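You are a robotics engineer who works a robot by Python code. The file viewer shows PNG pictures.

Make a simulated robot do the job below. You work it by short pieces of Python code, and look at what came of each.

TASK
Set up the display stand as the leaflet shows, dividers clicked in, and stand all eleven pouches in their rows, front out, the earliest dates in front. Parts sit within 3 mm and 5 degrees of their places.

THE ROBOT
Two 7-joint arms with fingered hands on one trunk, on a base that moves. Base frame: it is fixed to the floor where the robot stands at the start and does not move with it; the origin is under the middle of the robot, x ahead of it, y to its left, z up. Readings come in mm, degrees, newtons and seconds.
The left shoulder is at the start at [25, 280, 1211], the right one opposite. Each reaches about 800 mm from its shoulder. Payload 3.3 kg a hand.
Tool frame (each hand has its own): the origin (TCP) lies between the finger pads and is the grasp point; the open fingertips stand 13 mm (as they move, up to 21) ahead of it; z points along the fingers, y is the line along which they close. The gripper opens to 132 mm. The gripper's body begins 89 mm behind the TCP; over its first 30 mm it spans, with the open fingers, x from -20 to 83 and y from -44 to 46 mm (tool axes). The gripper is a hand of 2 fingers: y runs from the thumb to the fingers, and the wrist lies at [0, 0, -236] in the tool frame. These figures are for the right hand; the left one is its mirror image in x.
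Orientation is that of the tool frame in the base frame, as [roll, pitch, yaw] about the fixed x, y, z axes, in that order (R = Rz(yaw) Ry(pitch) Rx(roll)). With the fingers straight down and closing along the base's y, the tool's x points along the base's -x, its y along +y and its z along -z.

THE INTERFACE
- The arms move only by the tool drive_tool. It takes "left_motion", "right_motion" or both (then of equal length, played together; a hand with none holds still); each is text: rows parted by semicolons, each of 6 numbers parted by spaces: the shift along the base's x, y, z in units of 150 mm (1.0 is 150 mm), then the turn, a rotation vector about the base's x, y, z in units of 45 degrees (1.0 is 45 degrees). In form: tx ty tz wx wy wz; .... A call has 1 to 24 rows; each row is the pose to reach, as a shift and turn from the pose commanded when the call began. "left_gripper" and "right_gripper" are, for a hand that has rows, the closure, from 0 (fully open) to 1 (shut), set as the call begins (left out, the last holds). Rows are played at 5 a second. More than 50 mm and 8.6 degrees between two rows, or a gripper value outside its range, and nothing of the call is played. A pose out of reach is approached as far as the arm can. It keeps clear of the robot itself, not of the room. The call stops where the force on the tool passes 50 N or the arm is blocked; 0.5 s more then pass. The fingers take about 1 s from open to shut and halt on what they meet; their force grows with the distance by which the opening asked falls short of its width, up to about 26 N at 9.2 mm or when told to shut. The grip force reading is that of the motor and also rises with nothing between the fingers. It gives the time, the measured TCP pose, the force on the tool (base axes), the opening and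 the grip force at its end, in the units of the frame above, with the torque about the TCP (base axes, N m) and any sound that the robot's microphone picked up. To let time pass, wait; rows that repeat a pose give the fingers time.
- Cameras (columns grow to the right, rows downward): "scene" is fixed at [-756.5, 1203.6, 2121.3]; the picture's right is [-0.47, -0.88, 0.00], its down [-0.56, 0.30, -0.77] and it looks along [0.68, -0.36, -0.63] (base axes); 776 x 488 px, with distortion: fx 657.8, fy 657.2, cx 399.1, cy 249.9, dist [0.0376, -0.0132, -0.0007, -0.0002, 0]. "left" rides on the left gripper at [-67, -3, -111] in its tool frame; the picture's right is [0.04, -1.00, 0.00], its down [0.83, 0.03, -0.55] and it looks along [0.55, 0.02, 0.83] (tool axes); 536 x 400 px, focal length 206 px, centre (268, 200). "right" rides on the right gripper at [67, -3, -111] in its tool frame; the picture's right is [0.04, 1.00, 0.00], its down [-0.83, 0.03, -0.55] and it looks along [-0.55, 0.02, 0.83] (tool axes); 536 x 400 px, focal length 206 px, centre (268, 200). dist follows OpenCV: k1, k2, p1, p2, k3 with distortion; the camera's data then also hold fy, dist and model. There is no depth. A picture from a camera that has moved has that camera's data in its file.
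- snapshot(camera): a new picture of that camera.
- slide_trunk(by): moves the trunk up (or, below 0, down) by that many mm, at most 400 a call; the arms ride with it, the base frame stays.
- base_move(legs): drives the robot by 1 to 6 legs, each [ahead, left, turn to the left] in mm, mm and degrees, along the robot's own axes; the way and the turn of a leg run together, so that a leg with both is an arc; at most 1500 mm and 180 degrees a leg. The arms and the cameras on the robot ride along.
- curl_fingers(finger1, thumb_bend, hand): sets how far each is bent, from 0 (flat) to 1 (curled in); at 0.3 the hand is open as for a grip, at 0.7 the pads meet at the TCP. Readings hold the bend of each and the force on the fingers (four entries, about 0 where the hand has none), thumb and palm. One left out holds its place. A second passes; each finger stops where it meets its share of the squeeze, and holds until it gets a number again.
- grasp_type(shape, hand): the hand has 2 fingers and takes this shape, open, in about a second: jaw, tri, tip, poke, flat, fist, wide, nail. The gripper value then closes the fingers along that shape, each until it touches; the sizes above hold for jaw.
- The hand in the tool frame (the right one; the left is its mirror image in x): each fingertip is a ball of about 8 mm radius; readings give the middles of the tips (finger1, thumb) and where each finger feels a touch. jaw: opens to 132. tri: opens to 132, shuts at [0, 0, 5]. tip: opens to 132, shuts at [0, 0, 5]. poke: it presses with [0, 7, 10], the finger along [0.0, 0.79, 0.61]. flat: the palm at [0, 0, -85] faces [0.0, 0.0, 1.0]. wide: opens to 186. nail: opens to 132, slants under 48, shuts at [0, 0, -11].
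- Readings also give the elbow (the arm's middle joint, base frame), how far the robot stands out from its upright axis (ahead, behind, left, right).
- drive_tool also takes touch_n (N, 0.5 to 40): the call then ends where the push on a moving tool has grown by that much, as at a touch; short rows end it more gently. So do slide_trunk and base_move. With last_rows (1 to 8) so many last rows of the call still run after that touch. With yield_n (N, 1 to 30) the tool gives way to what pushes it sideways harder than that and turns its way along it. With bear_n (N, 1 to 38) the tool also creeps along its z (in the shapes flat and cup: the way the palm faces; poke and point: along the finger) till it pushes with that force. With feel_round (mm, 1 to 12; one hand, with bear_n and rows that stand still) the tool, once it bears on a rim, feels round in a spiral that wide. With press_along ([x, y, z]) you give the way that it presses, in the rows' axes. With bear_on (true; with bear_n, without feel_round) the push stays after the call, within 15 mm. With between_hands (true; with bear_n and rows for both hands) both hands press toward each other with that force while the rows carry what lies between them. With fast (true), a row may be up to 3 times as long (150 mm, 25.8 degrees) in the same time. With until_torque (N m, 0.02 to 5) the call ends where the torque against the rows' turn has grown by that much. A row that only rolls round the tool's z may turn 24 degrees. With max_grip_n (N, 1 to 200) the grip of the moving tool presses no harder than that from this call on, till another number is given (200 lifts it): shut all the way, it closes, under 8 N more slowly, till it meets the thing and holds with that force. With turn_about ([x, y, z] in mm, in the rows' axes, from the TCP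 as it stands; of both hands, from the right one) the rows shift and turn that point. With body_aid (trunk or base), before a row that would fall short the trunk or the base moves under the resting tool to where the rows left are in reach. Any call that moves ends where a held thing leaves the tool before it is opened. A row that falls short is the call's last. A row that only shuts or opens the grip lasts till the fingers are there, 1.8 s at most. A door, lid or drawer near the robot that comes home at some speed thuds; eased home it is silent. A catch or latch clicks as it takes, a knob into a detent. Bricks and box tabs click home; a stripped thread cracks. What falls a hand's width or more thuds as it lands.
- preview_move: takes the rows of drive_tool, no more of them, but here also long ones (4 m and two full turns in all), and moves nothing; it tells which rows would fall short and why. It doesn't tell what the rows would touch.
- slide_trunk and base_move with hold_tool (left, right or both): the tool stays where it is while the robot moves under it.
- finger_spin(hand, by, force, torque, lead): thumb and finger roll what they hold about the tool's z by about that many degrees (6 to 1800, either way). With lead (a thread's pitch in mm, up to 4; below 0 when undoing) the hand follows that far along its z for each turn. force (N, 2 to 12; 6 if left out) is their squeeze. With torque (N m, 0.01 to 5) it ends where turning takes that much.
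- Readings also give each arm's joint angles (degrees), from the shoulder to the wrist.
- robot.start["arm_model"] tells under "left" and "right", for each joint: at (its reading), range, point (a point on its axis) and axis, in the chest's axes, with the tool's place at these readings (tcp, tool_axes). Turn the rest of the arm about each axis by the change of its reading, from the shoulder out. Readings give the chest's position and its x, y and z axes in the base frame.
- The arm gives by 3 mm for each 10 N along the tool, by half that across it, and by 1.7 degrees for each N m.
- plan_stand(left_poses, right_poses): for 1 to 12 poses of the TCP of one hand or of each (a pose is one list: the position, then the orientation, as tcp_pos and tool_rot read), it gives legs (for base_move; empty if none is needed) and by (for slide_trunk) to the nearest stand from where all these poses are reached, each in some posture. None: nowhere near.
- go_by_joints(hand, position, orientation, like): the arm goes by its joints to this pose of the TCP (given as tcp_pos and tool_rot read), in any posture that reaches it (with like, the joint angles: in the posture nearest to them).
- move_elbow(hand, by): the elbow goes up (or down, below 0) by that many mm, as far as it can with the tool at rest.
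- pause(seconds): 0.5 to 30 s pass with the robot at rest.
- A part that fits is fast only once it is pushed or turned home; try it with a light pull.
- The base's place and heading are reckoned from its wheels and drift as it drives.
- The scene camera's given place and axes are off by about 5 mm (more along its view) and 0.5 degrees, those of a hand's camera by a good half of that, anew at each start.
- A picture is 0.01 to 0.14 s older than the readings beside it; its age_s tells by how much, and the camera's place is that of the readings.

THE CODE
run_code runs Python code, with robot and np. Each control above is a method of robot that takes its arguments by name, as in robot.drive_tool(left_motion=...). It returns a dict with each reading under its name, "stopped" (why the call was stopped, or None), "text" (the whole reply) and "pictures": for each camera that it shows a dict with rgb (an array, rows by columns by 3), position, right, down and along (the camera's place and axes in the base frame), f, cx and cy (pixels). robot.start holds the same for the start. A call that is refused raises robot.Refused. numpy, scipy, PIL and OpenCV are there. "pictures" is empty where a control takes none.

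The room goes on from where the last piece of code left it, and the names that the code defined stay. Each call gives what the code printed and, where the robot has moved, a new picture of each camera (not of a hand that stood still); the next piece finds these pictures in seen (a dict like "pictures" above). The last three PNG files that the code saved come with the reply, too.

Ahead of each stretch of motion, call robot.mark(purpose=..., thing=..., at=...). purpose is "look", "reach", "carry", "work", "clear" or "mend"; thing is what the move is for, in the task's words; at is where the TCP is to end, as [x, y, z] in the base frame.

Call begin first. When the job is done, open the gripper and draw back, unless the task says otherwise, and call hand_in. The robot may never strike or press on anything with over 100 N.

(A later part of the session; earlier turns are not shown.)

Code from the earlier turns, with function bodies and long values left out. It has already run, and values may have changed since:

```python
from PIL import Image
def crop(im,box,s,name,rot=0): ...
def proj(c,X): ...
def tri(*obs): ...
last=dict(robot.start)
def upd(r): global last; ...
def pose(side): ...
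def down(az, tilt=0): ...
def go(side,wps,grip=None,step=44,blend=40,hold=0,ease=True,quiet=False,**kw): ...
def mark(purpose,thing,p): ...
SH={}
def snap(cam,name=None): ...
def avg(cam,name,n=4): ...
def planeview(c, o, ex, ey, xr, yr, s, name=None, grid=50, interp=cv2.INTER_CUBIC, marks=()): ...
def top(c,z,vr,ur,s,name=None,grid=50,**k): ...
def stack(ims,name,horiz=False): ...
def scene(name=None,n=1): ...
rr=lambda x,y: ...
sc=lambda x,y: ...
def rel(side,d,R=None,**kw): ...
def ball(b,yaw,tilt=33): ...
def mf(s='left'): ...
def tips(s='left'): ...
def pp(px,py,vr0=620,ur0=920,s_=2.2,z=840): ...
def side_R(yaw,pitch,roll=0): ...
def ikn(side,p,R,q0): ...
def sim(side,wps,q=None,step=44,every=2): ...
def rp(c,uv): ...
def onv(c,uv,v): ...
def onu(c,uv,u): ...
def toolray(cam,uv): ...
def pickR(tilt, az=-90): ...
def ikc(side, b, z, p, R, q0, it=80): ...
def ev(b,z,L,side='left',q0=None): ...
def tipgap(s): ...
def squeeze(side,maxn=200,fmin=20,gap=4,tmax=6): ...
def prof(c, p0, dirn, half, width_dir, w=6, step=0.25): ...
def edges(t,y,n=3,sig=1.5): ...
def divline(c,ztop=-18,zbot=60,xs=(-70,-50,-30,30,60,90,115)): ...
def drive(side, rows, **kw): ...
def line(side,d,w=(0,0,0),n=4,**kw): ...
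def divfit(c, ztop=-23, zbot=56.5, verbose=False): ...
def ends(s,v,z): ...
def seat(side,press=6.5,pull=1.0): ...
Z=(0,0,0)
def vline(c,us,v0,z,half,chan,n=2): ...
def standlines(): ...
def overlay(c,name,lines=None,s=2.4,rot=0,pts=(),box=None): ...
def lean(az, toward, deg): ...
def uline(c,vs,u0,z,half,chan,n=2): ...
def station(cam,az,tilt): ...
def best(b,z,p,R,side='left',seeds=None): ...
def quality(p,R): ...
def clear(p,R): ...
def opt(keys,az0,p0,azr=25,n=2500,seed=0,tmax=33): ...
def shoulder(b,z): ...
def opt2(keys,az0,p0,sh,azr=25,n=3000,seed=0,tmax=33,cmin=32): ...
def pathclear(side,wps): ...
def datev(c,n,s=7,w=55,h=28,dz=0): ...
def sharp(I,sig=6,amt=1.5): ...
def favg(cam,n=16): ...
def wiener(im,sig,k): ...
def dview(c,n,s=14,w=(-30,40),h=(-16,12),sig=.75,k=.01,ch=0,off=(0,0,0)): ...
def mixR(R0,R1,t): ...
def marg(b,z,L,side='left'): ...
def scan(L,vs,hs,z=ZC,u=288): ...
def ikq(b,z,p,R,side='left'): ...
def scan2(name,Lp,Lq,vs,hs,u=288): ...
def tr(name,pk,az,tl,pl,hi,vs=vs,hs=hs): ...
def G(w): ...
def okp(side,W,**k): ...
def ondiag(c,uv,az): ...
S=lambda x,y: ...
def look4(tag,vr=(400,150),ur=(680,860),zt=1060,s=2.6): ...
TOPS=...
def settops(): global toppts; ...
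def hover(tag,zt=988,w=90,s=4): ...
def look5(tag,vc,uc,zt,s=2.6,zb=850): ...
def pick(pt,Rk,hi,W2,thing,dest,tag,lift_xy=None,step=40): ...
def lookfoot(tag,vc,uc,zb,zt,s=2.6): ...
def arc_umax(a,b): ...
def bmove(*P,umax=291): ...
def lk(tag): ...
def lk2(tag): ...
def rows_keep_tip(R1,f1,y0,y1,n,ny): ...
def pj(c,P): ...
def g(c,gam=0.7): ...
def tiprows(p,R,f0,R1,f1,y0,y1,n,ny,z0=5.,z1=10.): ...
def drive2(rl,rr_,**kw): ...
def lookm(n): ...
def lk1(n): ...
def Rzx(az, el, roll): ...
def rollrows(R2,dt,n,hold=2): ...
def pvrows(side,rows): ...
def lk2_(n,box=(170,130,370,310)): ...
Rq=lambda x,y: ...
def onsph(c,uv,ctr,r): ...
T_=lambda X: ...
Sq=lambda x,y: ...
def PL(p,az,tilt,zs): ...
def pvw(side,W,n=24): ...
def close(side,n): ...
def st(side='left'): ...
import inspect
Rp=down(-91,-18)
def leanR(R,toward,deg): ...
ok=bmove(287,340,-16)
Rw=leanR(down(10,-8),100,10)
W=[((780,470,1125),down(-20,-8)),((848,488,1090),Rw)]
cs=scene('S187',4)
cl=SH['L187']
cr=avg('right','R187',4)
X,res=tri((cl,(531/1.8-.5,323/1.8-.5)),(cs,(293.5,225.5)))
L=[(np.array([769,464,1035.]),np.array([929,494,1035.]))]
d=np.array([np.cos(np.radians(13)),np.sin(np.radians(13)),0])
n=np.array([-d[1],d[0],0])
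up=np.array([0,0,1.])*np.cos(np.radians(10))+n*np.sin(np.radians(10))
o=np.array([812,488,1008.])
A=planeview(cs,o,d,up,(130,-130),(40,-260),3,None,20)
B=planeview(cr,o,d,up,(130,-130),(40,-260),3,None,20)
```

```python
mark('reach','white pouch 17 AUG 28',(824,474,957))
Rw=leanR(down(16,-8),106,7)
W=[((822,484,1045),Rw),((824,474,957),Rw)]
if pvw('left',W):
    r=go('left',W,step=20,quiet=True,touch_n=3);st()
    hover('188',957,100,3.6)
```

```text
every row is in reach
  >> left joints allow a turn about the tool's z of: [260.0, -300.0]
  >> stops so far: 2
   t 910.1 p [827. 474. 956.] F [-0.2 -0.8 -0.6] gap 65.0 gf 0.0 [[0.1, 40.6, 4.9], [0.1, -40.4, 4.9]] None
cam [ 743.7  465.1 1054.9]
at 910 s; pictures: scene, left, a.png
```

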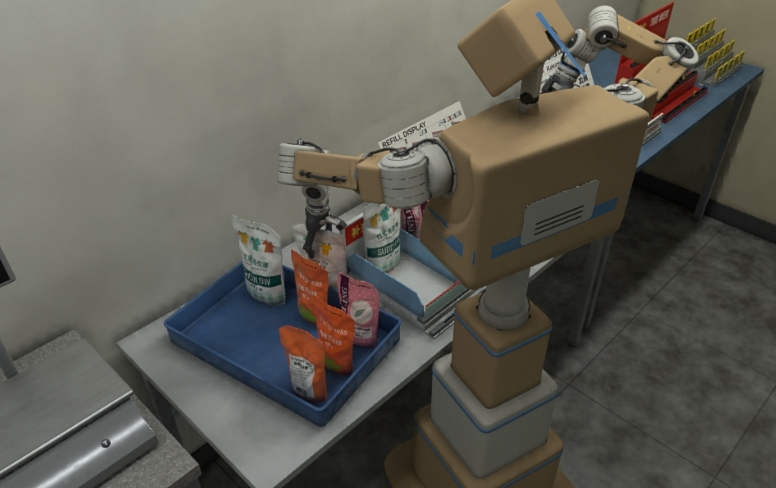

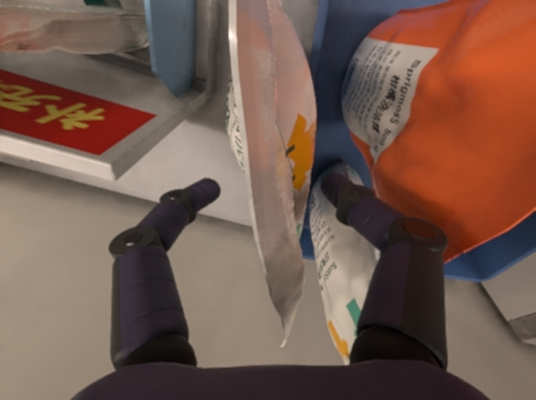

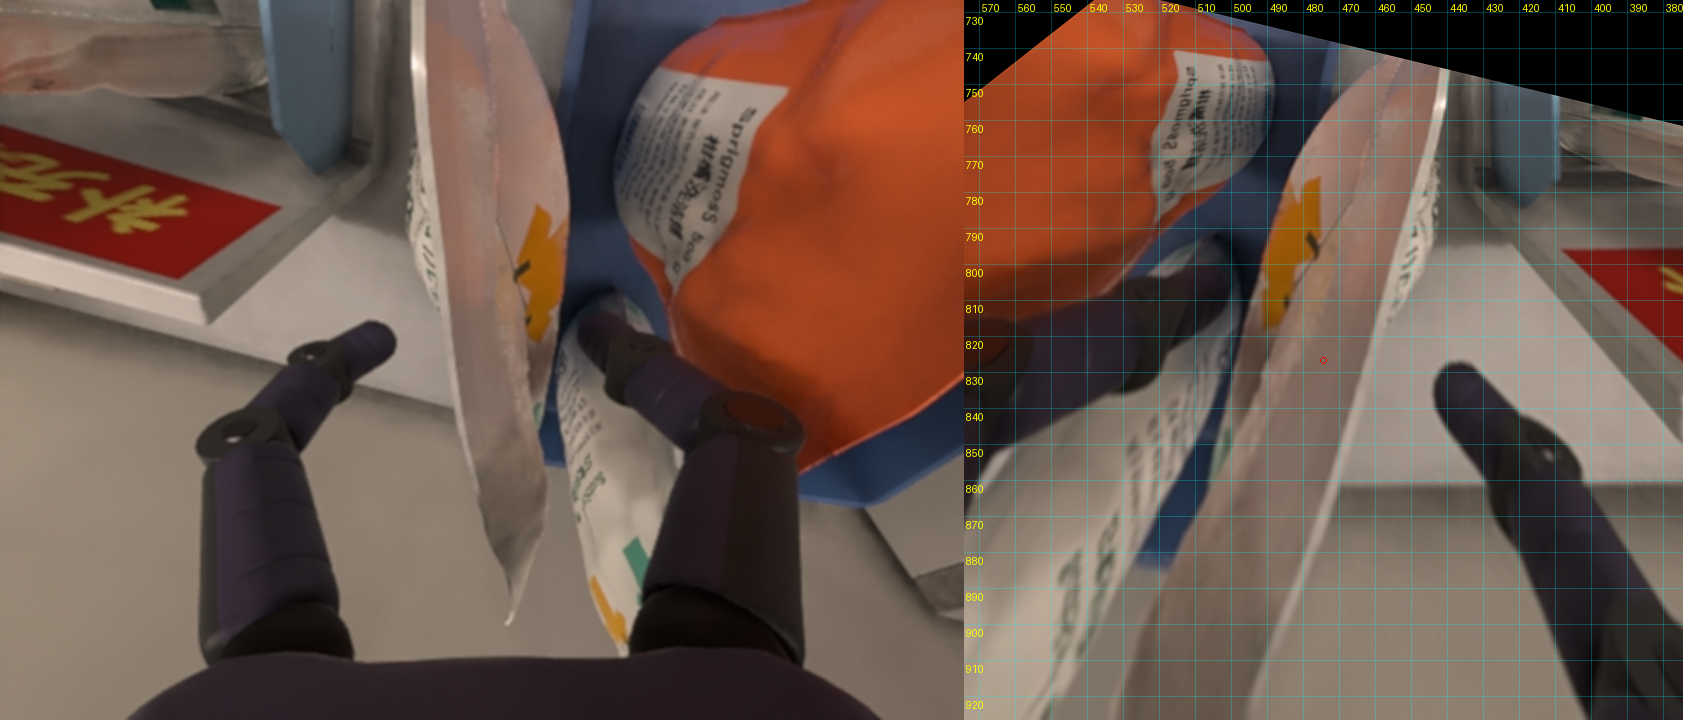

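```python
close('left',24);st()
mark('carry','white pouch 17 AUG 28',(683,269,1000))
Rw2=leanR(down(16,-8),106,4)
r=go('left',[((826,470,1000),Rw2)],step=10,quiet=True);st()
r=upd(robot.pause(seconds=0.5));st()
cs=scene('S189');crop(cs['rgb'],(260,170,400,310),6,'b.png');
```

```text
closed 912.8 gap 2.2 gf 24.0 [[0.2, 9.0, 3.0], [-0.9, -9.2, 2.9]] [ 0.1  0.3 -0.1]
   t 912.8 p [826. 473. 954.] F [ 0.8 -0.6  0.1] gap 2.2 gf 24.0 [[0.2, 9.0, 3.0], [-0.9, -9.2, 2.9]] None
  >> left joints allow a turn about the tool's z of: [270.0, -110.0]
  >> stops so far: 2
   t 914.6 p [ 826.  470. 1001.] F [ 0.4 -0.1 -9.7] gap -0.1 gf 23.6 [[0.2, 0.3, -3.0], [0.0, -13.0, 5.8]] None
   t 915.2 p [ 826.  470. 1001.] F [  0.4   0.3 -10.4] gap 0.6 gf 24.1 [[-0.1, 2.2, -0.8], [0.0, -13.0, 5.8]] None
at 915 s; pictures: scene, left, b.png
```

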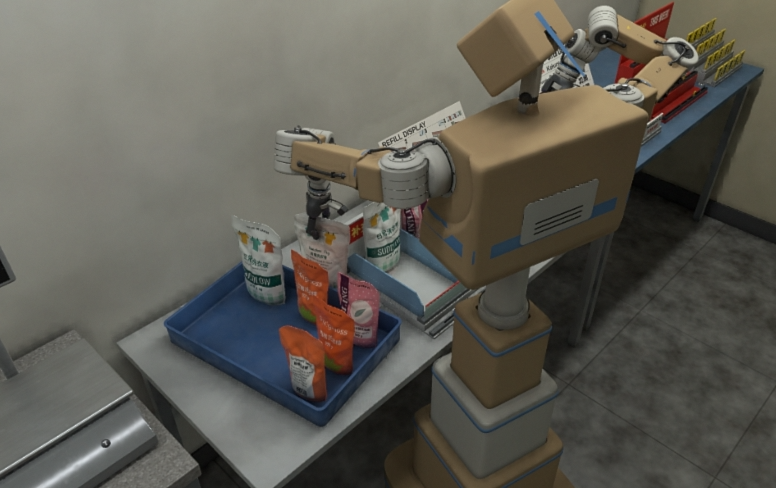

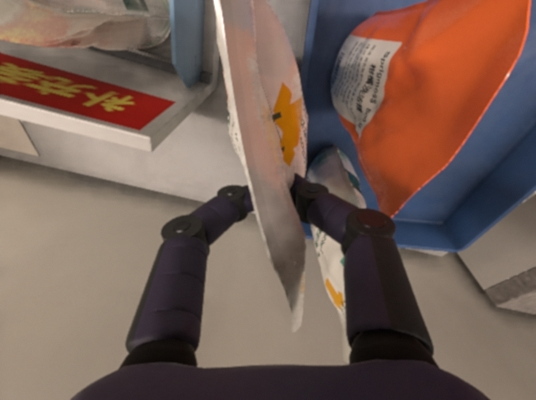

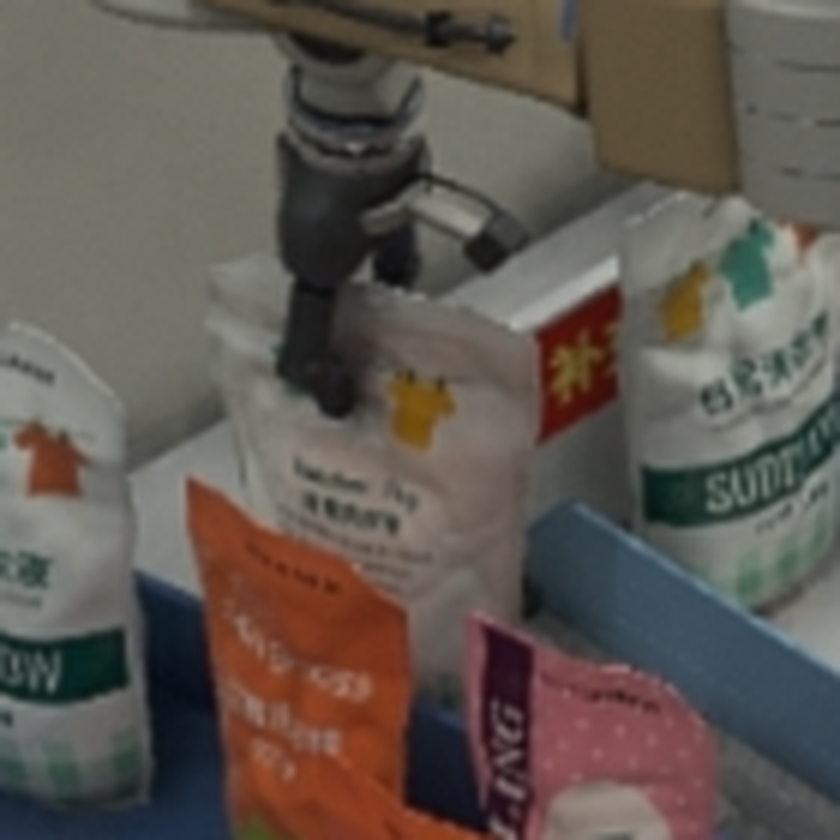

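```python
Rq=down(-91,-8)
W=[((815,468,1125),down(14,-8)),((695,442,1165),down(-32,-8)),((668,345,1150),down(-84,-8)),((675,269,1112),Rq)]
if pvw('left',W):
    r=go('left',W,step=34,quiet=True);st()
    cr=avg('right','R190',2);cs=scene('S190',2);cl=snap('left','L190');p=pose('left')[0]
    mk=[(179,877),(360,877),(p[1],p[2])]
    A=planeview(cr,(p[0],0,0),(0,1,0),(0,0,1),(400,140),(1200,820),2.4,None,20,marks=mk)
    B=planeview(cs,(p[0],0,0),(0,1,0),(0,0,1),(400,140),(1200,820),2.4,None,20,marks=mk)
    stack([A,B],'a.png',True)
```

```text
every row is in reach
  >> left joints allow a turn about the tool's z of: [200.0, -170.0]
  >> stops so far: 2
   t 923.1 p [ 674.  269. 1113.] F [-0.1  0.  -9.2] gap 2.3 gf 24.5 [[0.3, 5.9, 3.1], [-0.6, -12.0, 6.7]] None
at 924 s; pictures: scene, left, a.png
```

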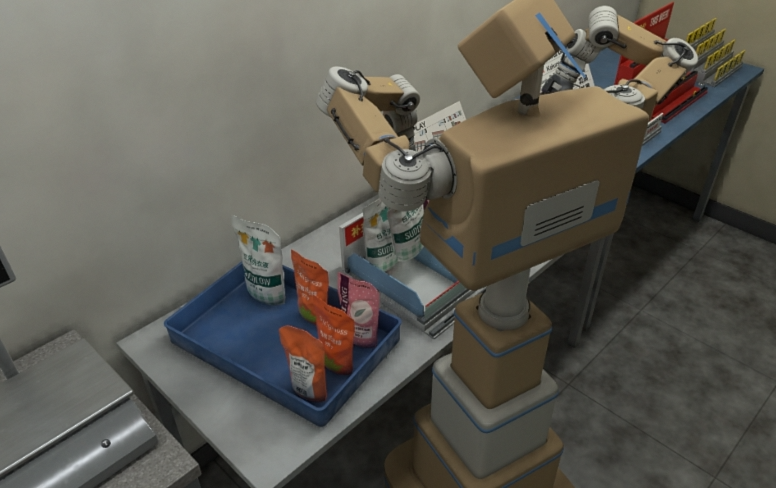

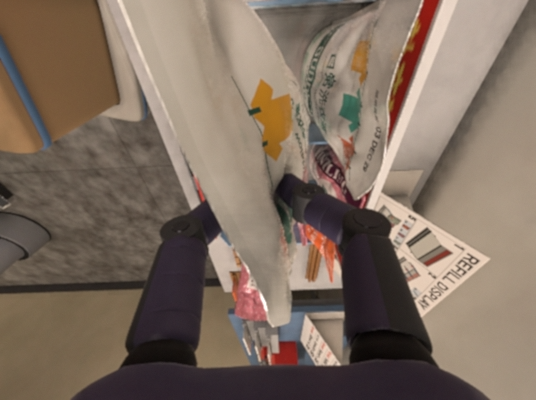

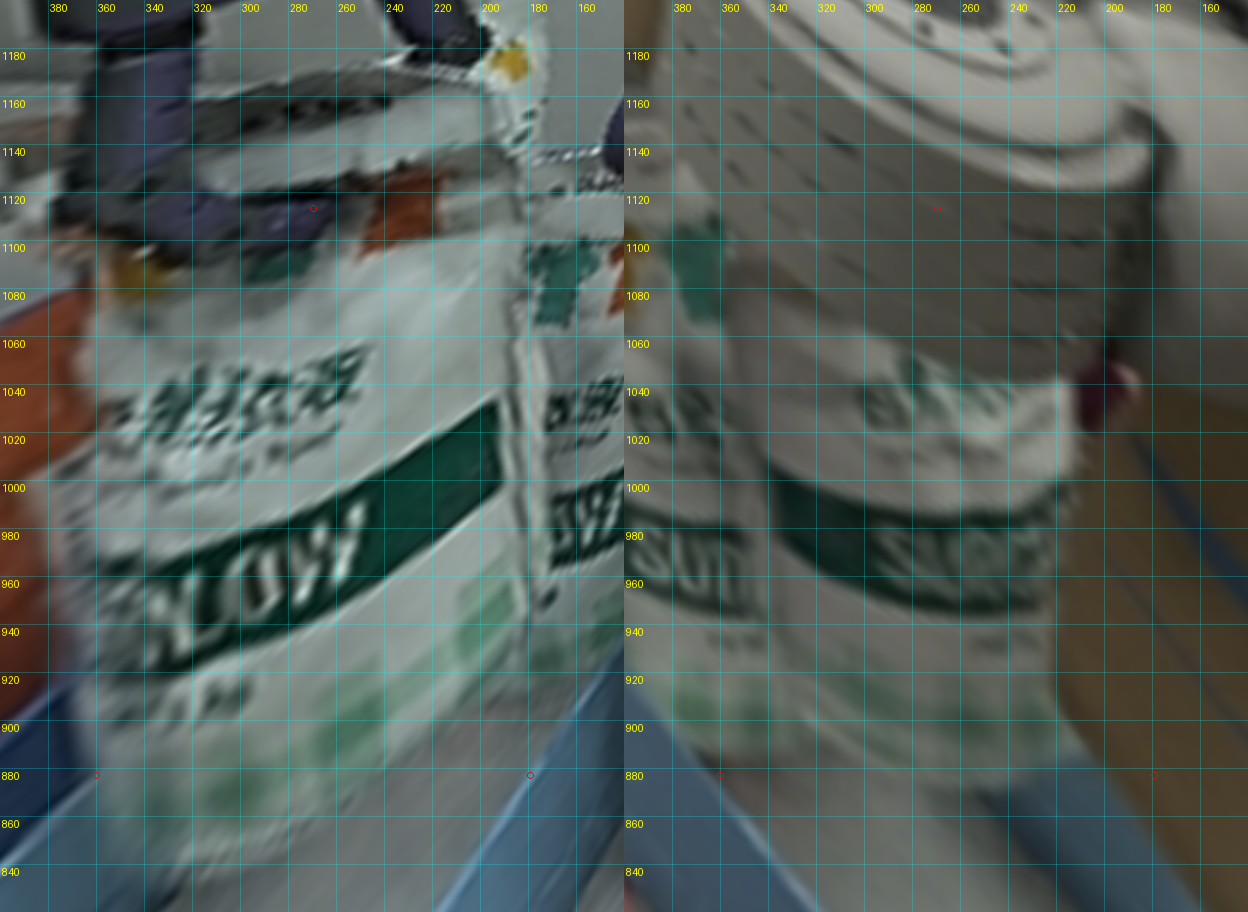

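```python
A=top(cl,877,(400,140),(580,840),2.6,None,20);B=top(cr,877,(400,140),(580,840),2.6,None,20)
C=top(cr,915,(400,140),(580,840),2.6,None,20);D=top(cs,900,(400,140),(580,840),2.6,None,20)
stack([stack([A,B],'a.png',True),stack([D,C],'a.png',True)],'a.png')
print(cl['position'],cr['position'])
overlay(cr,'b.png',None,2.6,pts=tips());
```

```text
[ 677.5  349.9 1215.1] [ 442. -119. 1324.]
at 924 s; pictures: a.png, b.png
```

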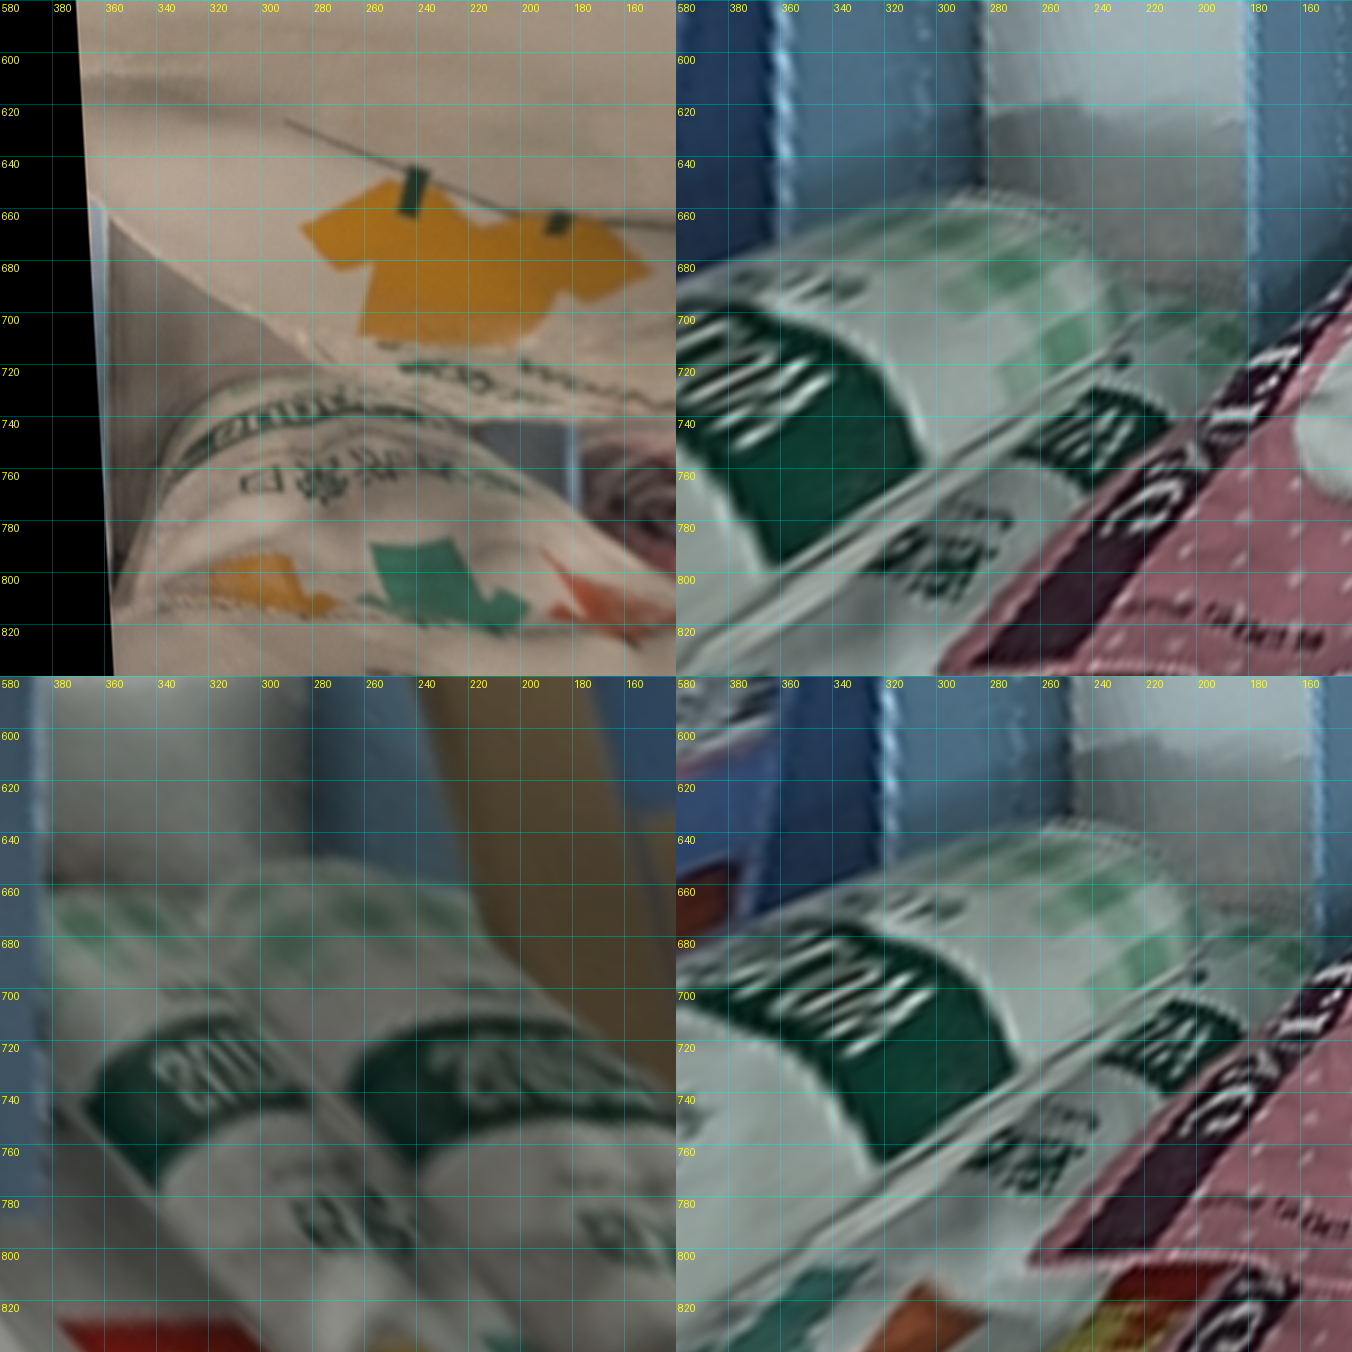

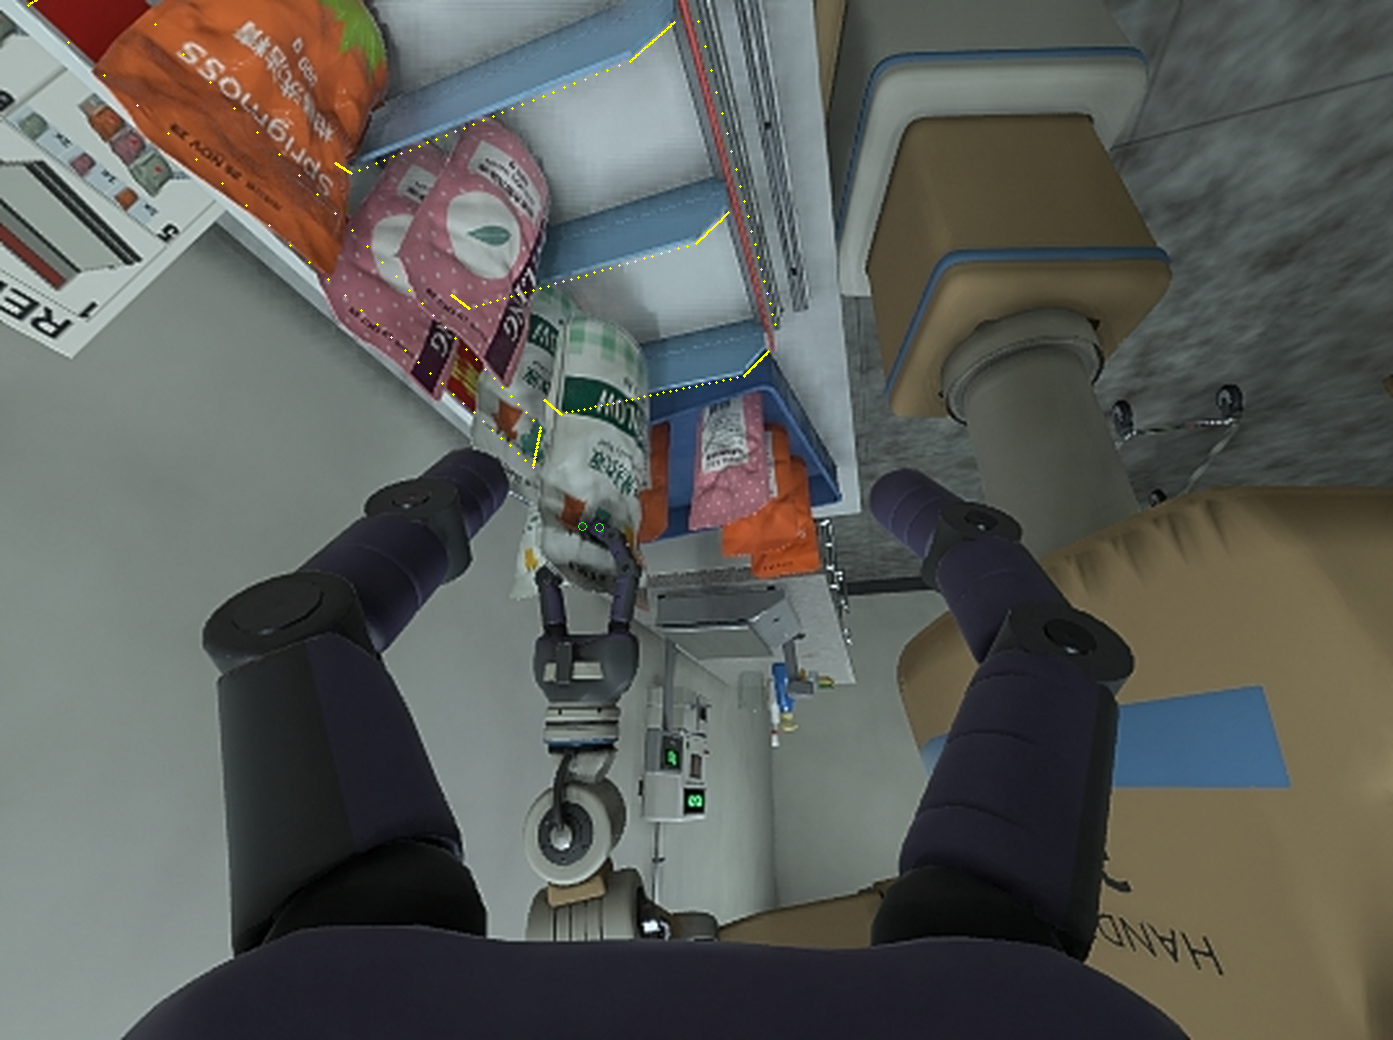

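```python
Rq=down(-97,-8)
r=go('left',[((679,267,1088),Rq),((681,267,1018),Rq)],step=14,quiet=True,touch_n=4);st()
if not r['stopped']:
    r=drive('left',[((0,0,-4*k),Z) for k in range(1,11)],touch_n=5);st()
    r=upd(robot.pause(seconds=0.5));st()
cr=avg('right','R191',2);cs=scene('S191',2)
stack([crop(cr['rgb'],(170,90,300,260),5.5),crop(cs['rgb'],(330,170,460,310),6.6)],'a.png',True);
```

```text
>> left joints allow a turn about the tool's z of: [190.0, -190.0]
  >> stops so far: 2
  >> stopped in row 8 (left hand): the force on the tool changed by as much as was asked; the commanded pose now lies on the row's line, as far along as the tool got
   t 930.1 p [ 679.  266. 1041.] F [ 0.3 -1.8 -0.9] gap 1.7 gf 24.0 [[-0.1, 11.6, 5.9], [0.0, -6.1, 5.3]] stopped in row 8 (left hand): the force on the tool changed by as much as was asked; the commanded pose now lies on the row's line, as far along as the tool got
Traceback (most recent call last):
  File "code343", line 8, in <module>
    stack([crop(cr['rgb'],(170,90,300,260),5.5),crop(cs['rgb'],(330,170,460,310),6.6)],'a.png',True);
           ~~~~^^^^^^^^^^^^^^^^^^^^^^^^^^^^^^^^
TypeError: crop() missing 1 required positional argument: 'name'
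at 931 s; pictures: scene, left
```

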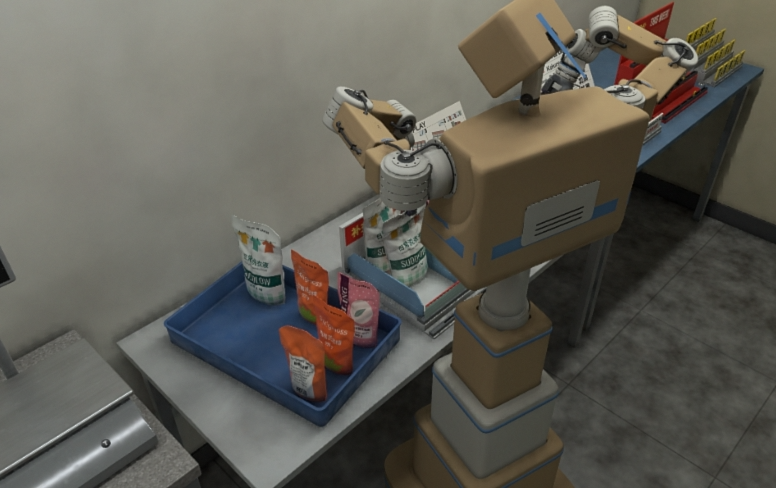

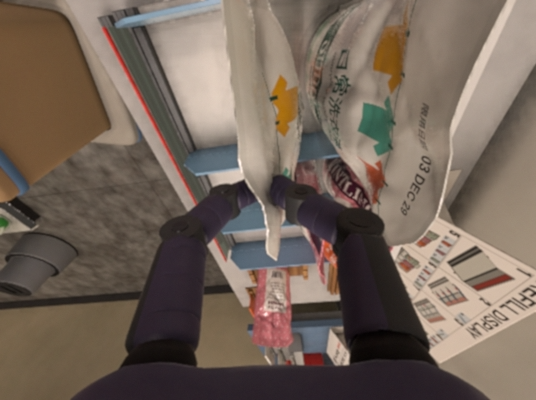

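```python
def cz(c,box,s): return Image.fromarray(c['rgb']).crop(box).resize((int((box[2]-box[0])*s),int((box[3]-box[1])*s)),Image.LANCZOS)
cl=avg('left','L191',2)
stack([cz(cr,(170,80,300,250),5.5),cz(cs,(330,170,460,310),6.6)],'a.png',True)
A=top(cl,860,(400,140),(580,840),2.6,None,20);B=top(cr,800,(400,140),(580,840),2.6,None,20);D=top(cs,800,(400,140),(580,840),2.6,None,20)
stack([A,B,D],'b.png',True);
```

```text
at 933 s; pictures: a.png
```

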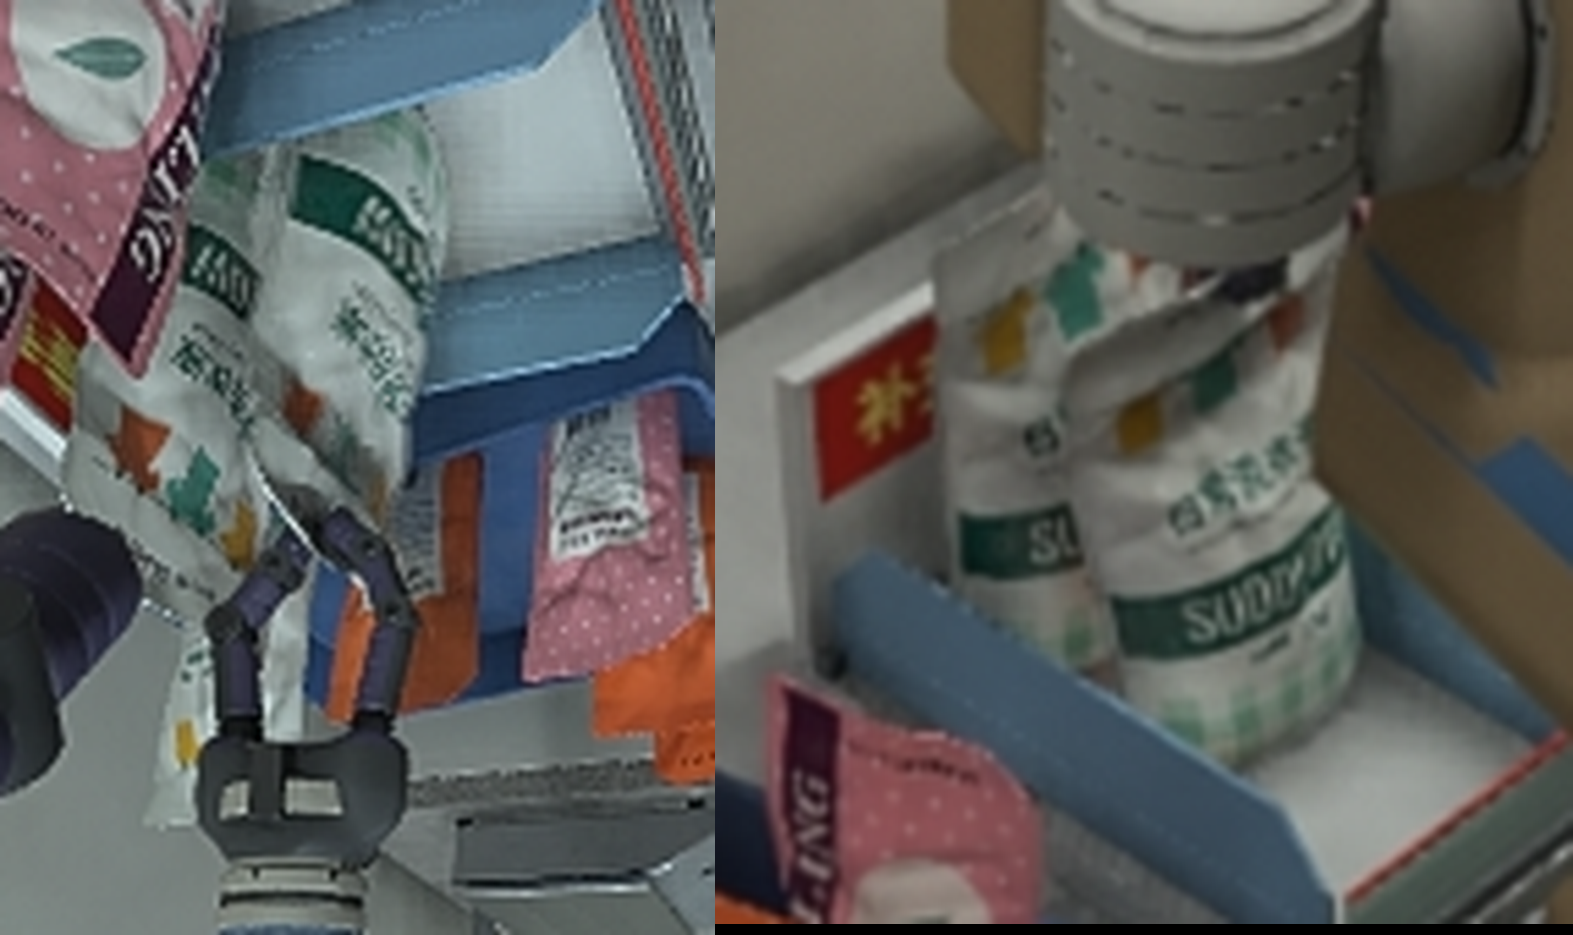

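```python
I=stack([A,B,D],'a.png',True);st()
```

```text
   t 930.1 p [ 679.  266. 1041.] F [ 0.3 -1.8 -0.9] gap 1.7 gf 24.0 [[-0.1, 11.6, 5.9], [0.0, -6.1, 5.3]] stopped in row 8 (left hand): the force on the tool changed by as much as was asked; the commanded pose now lies on the row's line, as far along as the tool got
at 933 s; pictures: none, as the robot has not moved
```

```python
I.resize((1800,600),Image.LANCZOS).save('c.png')
```

```text
at 933 s; pictures: c.png
```

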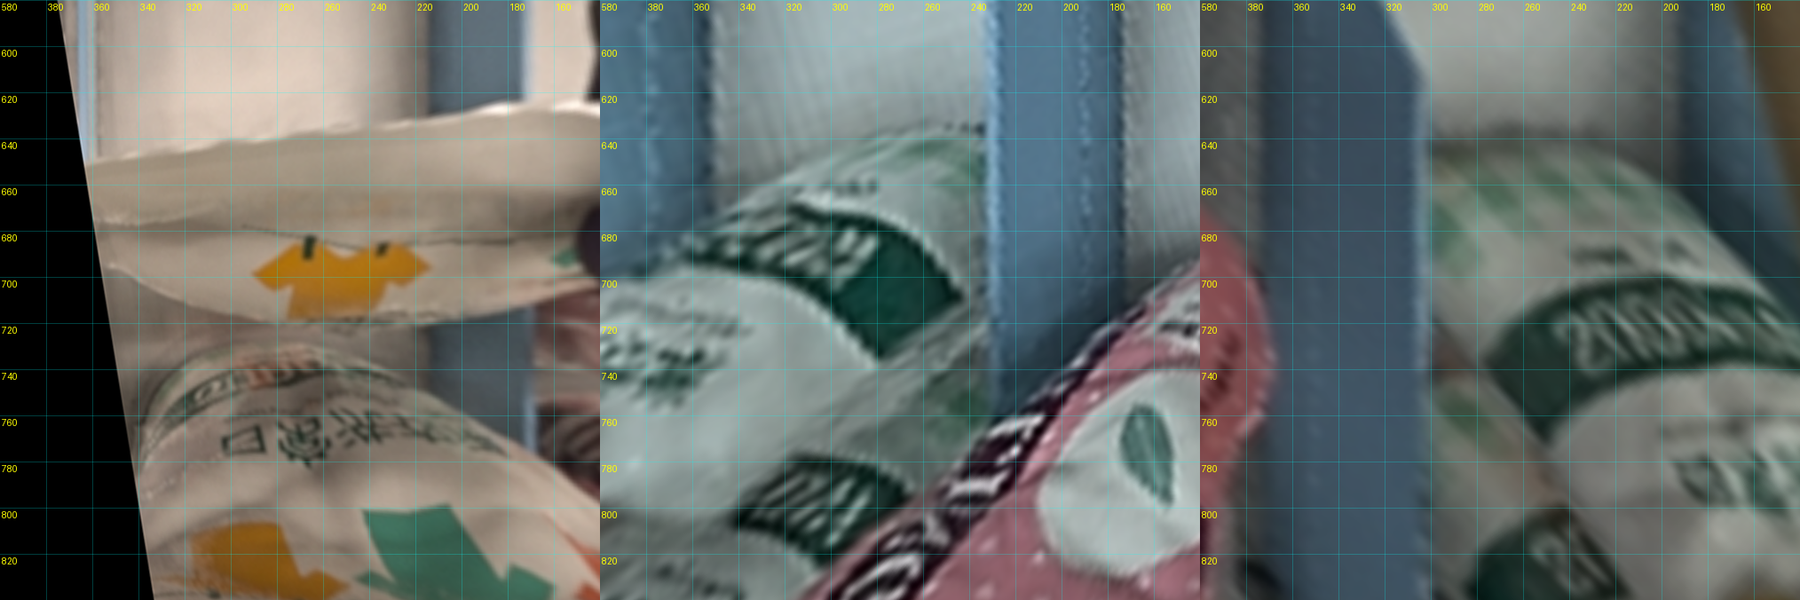

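```python
mark('clear','white pouch 17 AUG 28',(683,267,1110))
r=drive('left',[((2,0,-2),Z),((4,0,-4),Z)],quiet=True) if 'quiet' in inspect.signature(drive).parameters else drive('left',[((2,0,-2),Z),((4,0,-4),Z)])
r=drive('left',[((0,0,0),Z),((0,0,0),Z),((0,0,1),Z),((0,0,2),Z),((0,0,3),Z)],left_gripper=G(54));st()
cr=avg('right','R192',2);cs=scene('S192',2)
stack([cz(cr,(170,80,300,250),5.5),cz(cs,(330,170,460,310),6.6)],'a.png',True);
```

```text
>> left joints allow a turn about the tool's z of: [190.0, -190.0]
  >> stops so far: 2
t 933.9 stopped: None {}
left p [ 684.4  267.  1038.1] z [-0.021, -0.143, -0.99] x [-0.119, -0.982, 0.144] F [ 0.4 -0.3  1.2] M [0.01, -0.03, 0.01] w 0.0 gf 23.8 
   q [93.4, -0.8, -119.8, 78.2, -52.8, 9.2, 0.9] elbow [ 653.   492.  1431.8]
  >> left joints allow a turn about the tool's z of: [190.0, -190.0]
  >> stops so far: 2
t 936.9 stopped: None {}
left p [ 683.8  266.4 1039.2] z [-0.024, -0.141, -0.99] x [-0.127, -0.982, 0.143] F [-0.1  0.6 -0.1] M [-0.01, 0.03, 0.01] w 54.2 gf 0.0 
   q [93.5, -0.7, -119.8, 78.3, -52.8, 9.3, 0.4] elbow [ 652.5  492.7 1431.4]
   t 936.9 p [ 684.  266. 1039.] F [-0.1  0.6 -0.1] gap 53.7 gf 0.0 [[0.2, 34.7, 5.2], [-0.6, -35.0, 4.6]] None
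at 937 s; pictures: scene, left, a.png
```

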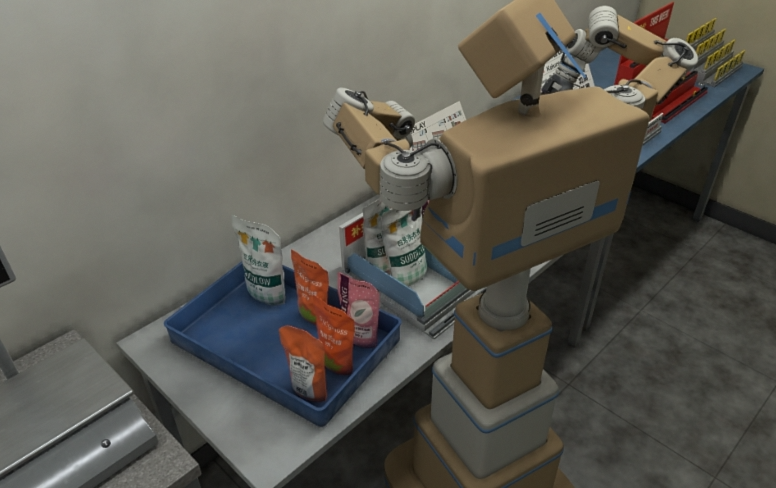

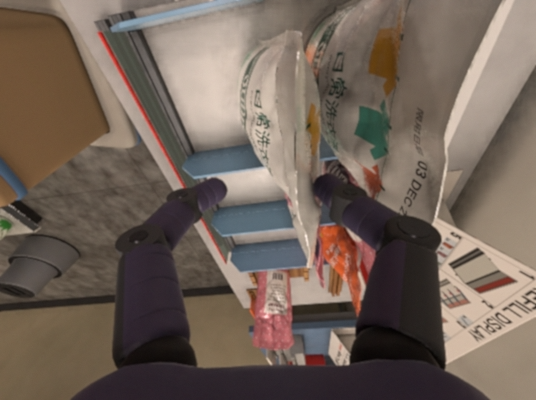

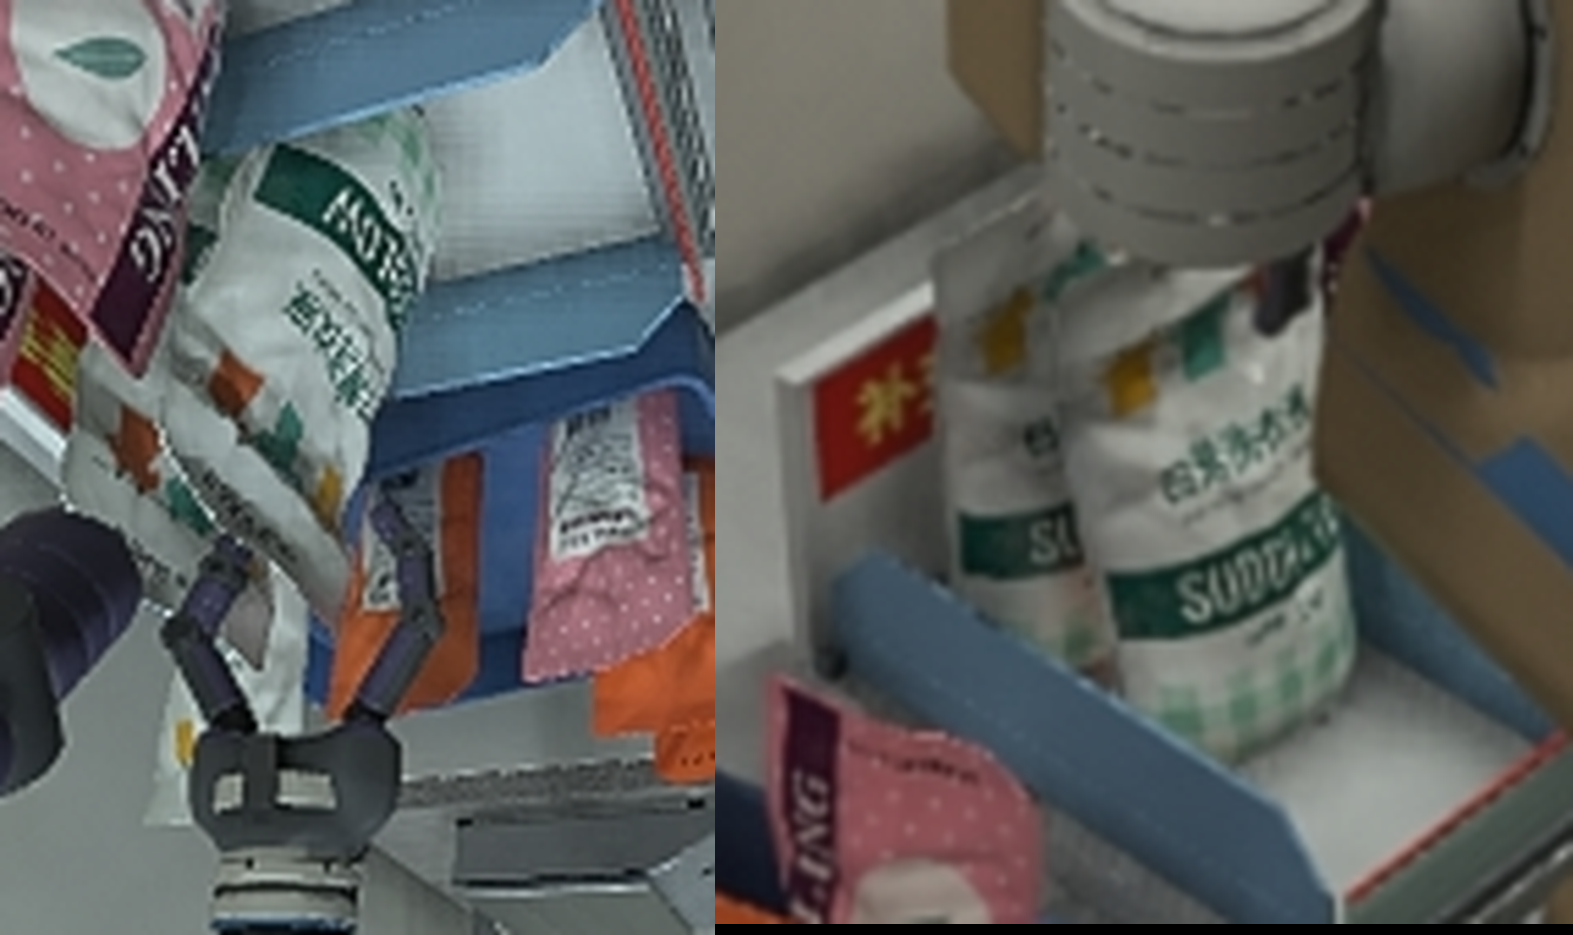

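```python
TOPS['Wp']=((704,345),(702,190),1056);settops()
vs=[250,280,310,340,370,400,430];vq=[10,40,70,100,130,160,190]
for tilt in(6,14):
    Lp=PL((595,635),186,tilt,(929,1040,1150));Lq=PL((716,-36),269,tilt,(959,1064,1120))
    print('tilt',tilt)
    for h in(-36,-30,-24,-16,-8,0):
        f=lambda L,V:' '.join(('%3d'%m if m>=0 else '  .') for m in [marg((288,v,h),1432,L) for v in V])
        print('  h %4d'%h,f(Lp,vs),' | ',f(Lq,vq))
print(last['left_joint_angles'] if 'left_joint_angles' in last else [k for k in last if 'joint' in k])
```

```text
tilt 6
  h  -36   .   .   .   .   .   .   .  |   20  20  20  18   7   .   .
  h  -30   .   .   .   .   .   .   .  |   20  19  15   3   .   .   .
  h  -24   .   .   .   .   .   .   .  |   19  11   .   .   .   .   .
  h  -16   .   .   .   .   .   .   .  |    2   .   .   .   .   .   .
  h   -8   .   1   .   .   .   .   0  |    .   .   .   .   .   .   .
  h    0   8  10   8   7   7   8  10  |    .   .   .   .   .   .   .
tilt 14
  h  -36   .   .   .   .   .   .   .  |   17  15  13   .   .   .   .
  h  -30   .   .   .   .   .   .   .  |   15   9   .   .   .   .   .
  h  -24   .   .   .   .   .   .   .  |    5   .   .   .   .   .   .
  h  -16   .   .   .   .   .   .   .  |    .   .   .   .   .   .   .
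  h   -8   .   .   .   .   .   .   .  |    .   .   .   .   .   .   .
  h    0   5   2   0   .   .   1   3  |    .   .   .   .   .   .   .
['left_joint angles', 'right_joint angles', "left joints allow a turn about the tool's z of"]
at 937 s; pictures: none, as the robot has not moved
```

```python
vs=[300,340,380,420,460,500];vq=[-140,-100,-60,-20,20,60]
for u in(230,260):
  for tilt in(4,):
    Lp=PL((595,635),186,tilt,(929,1040,1185));Lq=PL((716,-36),269,tilt,(959,1064,1150))
    print('u',u,'tilt',tilt,vs,vq)
    for h in(-24,-16,-8,0,8):
        f=lambda L,V:' '.join(('%3d'%m if m>=0 else '  .') for m in [marg((u,v,h),1435,L) for v in V])
        print('  h %4d'%h,f(Lp,vs),' | ',f(Lq,vq))
```

```text
u 230 tilt 4 [300, 340, 380, 420, 460, 500] [-140, -100, -60, -20, 20, 60]
  h  -24   .   .   .   .   .   2  |   17  18  19  19  11   .
  h  -16   .   4   4   5   8  12  |   18  19  17   .   .   .
  h   -8   7  12  14  15  18  22  |   18   3   .   .   .   .
  h    0  14  17  19  21  23  23  |    .   .   .   .   .   .
  h    8  18  20  22  23  23  22  |    .   .   .   .   .   .
u 260 tilt 4 [300, 340, 380, 420, 460, 500] [-140, -100, -60, -20, 20, 60]
  h  -24   .   .   .   .   .   .  |   17  19  20  20  17   1
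  h  -16   .   .   .   .   0   5  |   19  20  20  11   .   .
  h   -8   6   6   6   7  10  15  |   20  16   3   .   .   .
  h    0  13  16  16  18  21  23  |    6   .   .   .   .   .
  h    8  17  20  22  23  23  23  |    .   .   .   .   .   .
at 937 s; pictures: none, as the robot has not moved
```

```python
r=go('left',[((692,267,1085),Rq),((680,280,1130),down(-105,-4))],quiet=True);st()
mark('reach','orange pouch 26 NOV 29 (second)',(595,636,929))
ok=bmove(236,400,-5);st()
Ro=down(186,4)
W=[((625,520,1115),down(225,2)),((597,637,1040),Ro)]
print(pathclear('left',W))
if ok and pvw('left',W):
    r=go('left',W,grip=G(58),quiet=True);st()
    hover('193',988,100,3.6)
```

```text
>> left joints allow a turn about the tool's z of: [190.0, -180.0]
  >> stops so far: 2
   t 938.5 p [ 680.  281. 1128.] F [-0.4  0.1 -0.2] gap 54.5 gf 0.2 [[0.2, 34.7, 5.2], [0.5, -35.8, 4.2]] None
base None [231.  404.6  -5.1] chest z 1428.5
   t 940.2 p [ 632.  425. 1129.] F [-0.6 -0.6  0.4] gap 54.5 gf 0.1 [[0.2, 34.7, 5.2], [0.5, -35.8, 4.2]] None
[111. 116. 121. 126. 130. 126. 122. 119. 117. 115. 114. 112. 109. 103.  97.  91.  86.  83.  74.  65.  58.  52.  48.  45.  42.]
every row is in reach
  >> left joints allow a turn about the tool's z of: [80.0, -270.0]
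  >> stops so far: 2
   t 943.2 p [ 598.  635. 1039.] F [-0.5  0.5 -0.1] gap 57.6 gf 0.1 [[0.5, 37.2, 5.2], [-0.7, -36.4, 3.8]] None
cam [ 657.5  637.7 1153.4]
at 943 s; pictures: scene, right, left, a.png
```

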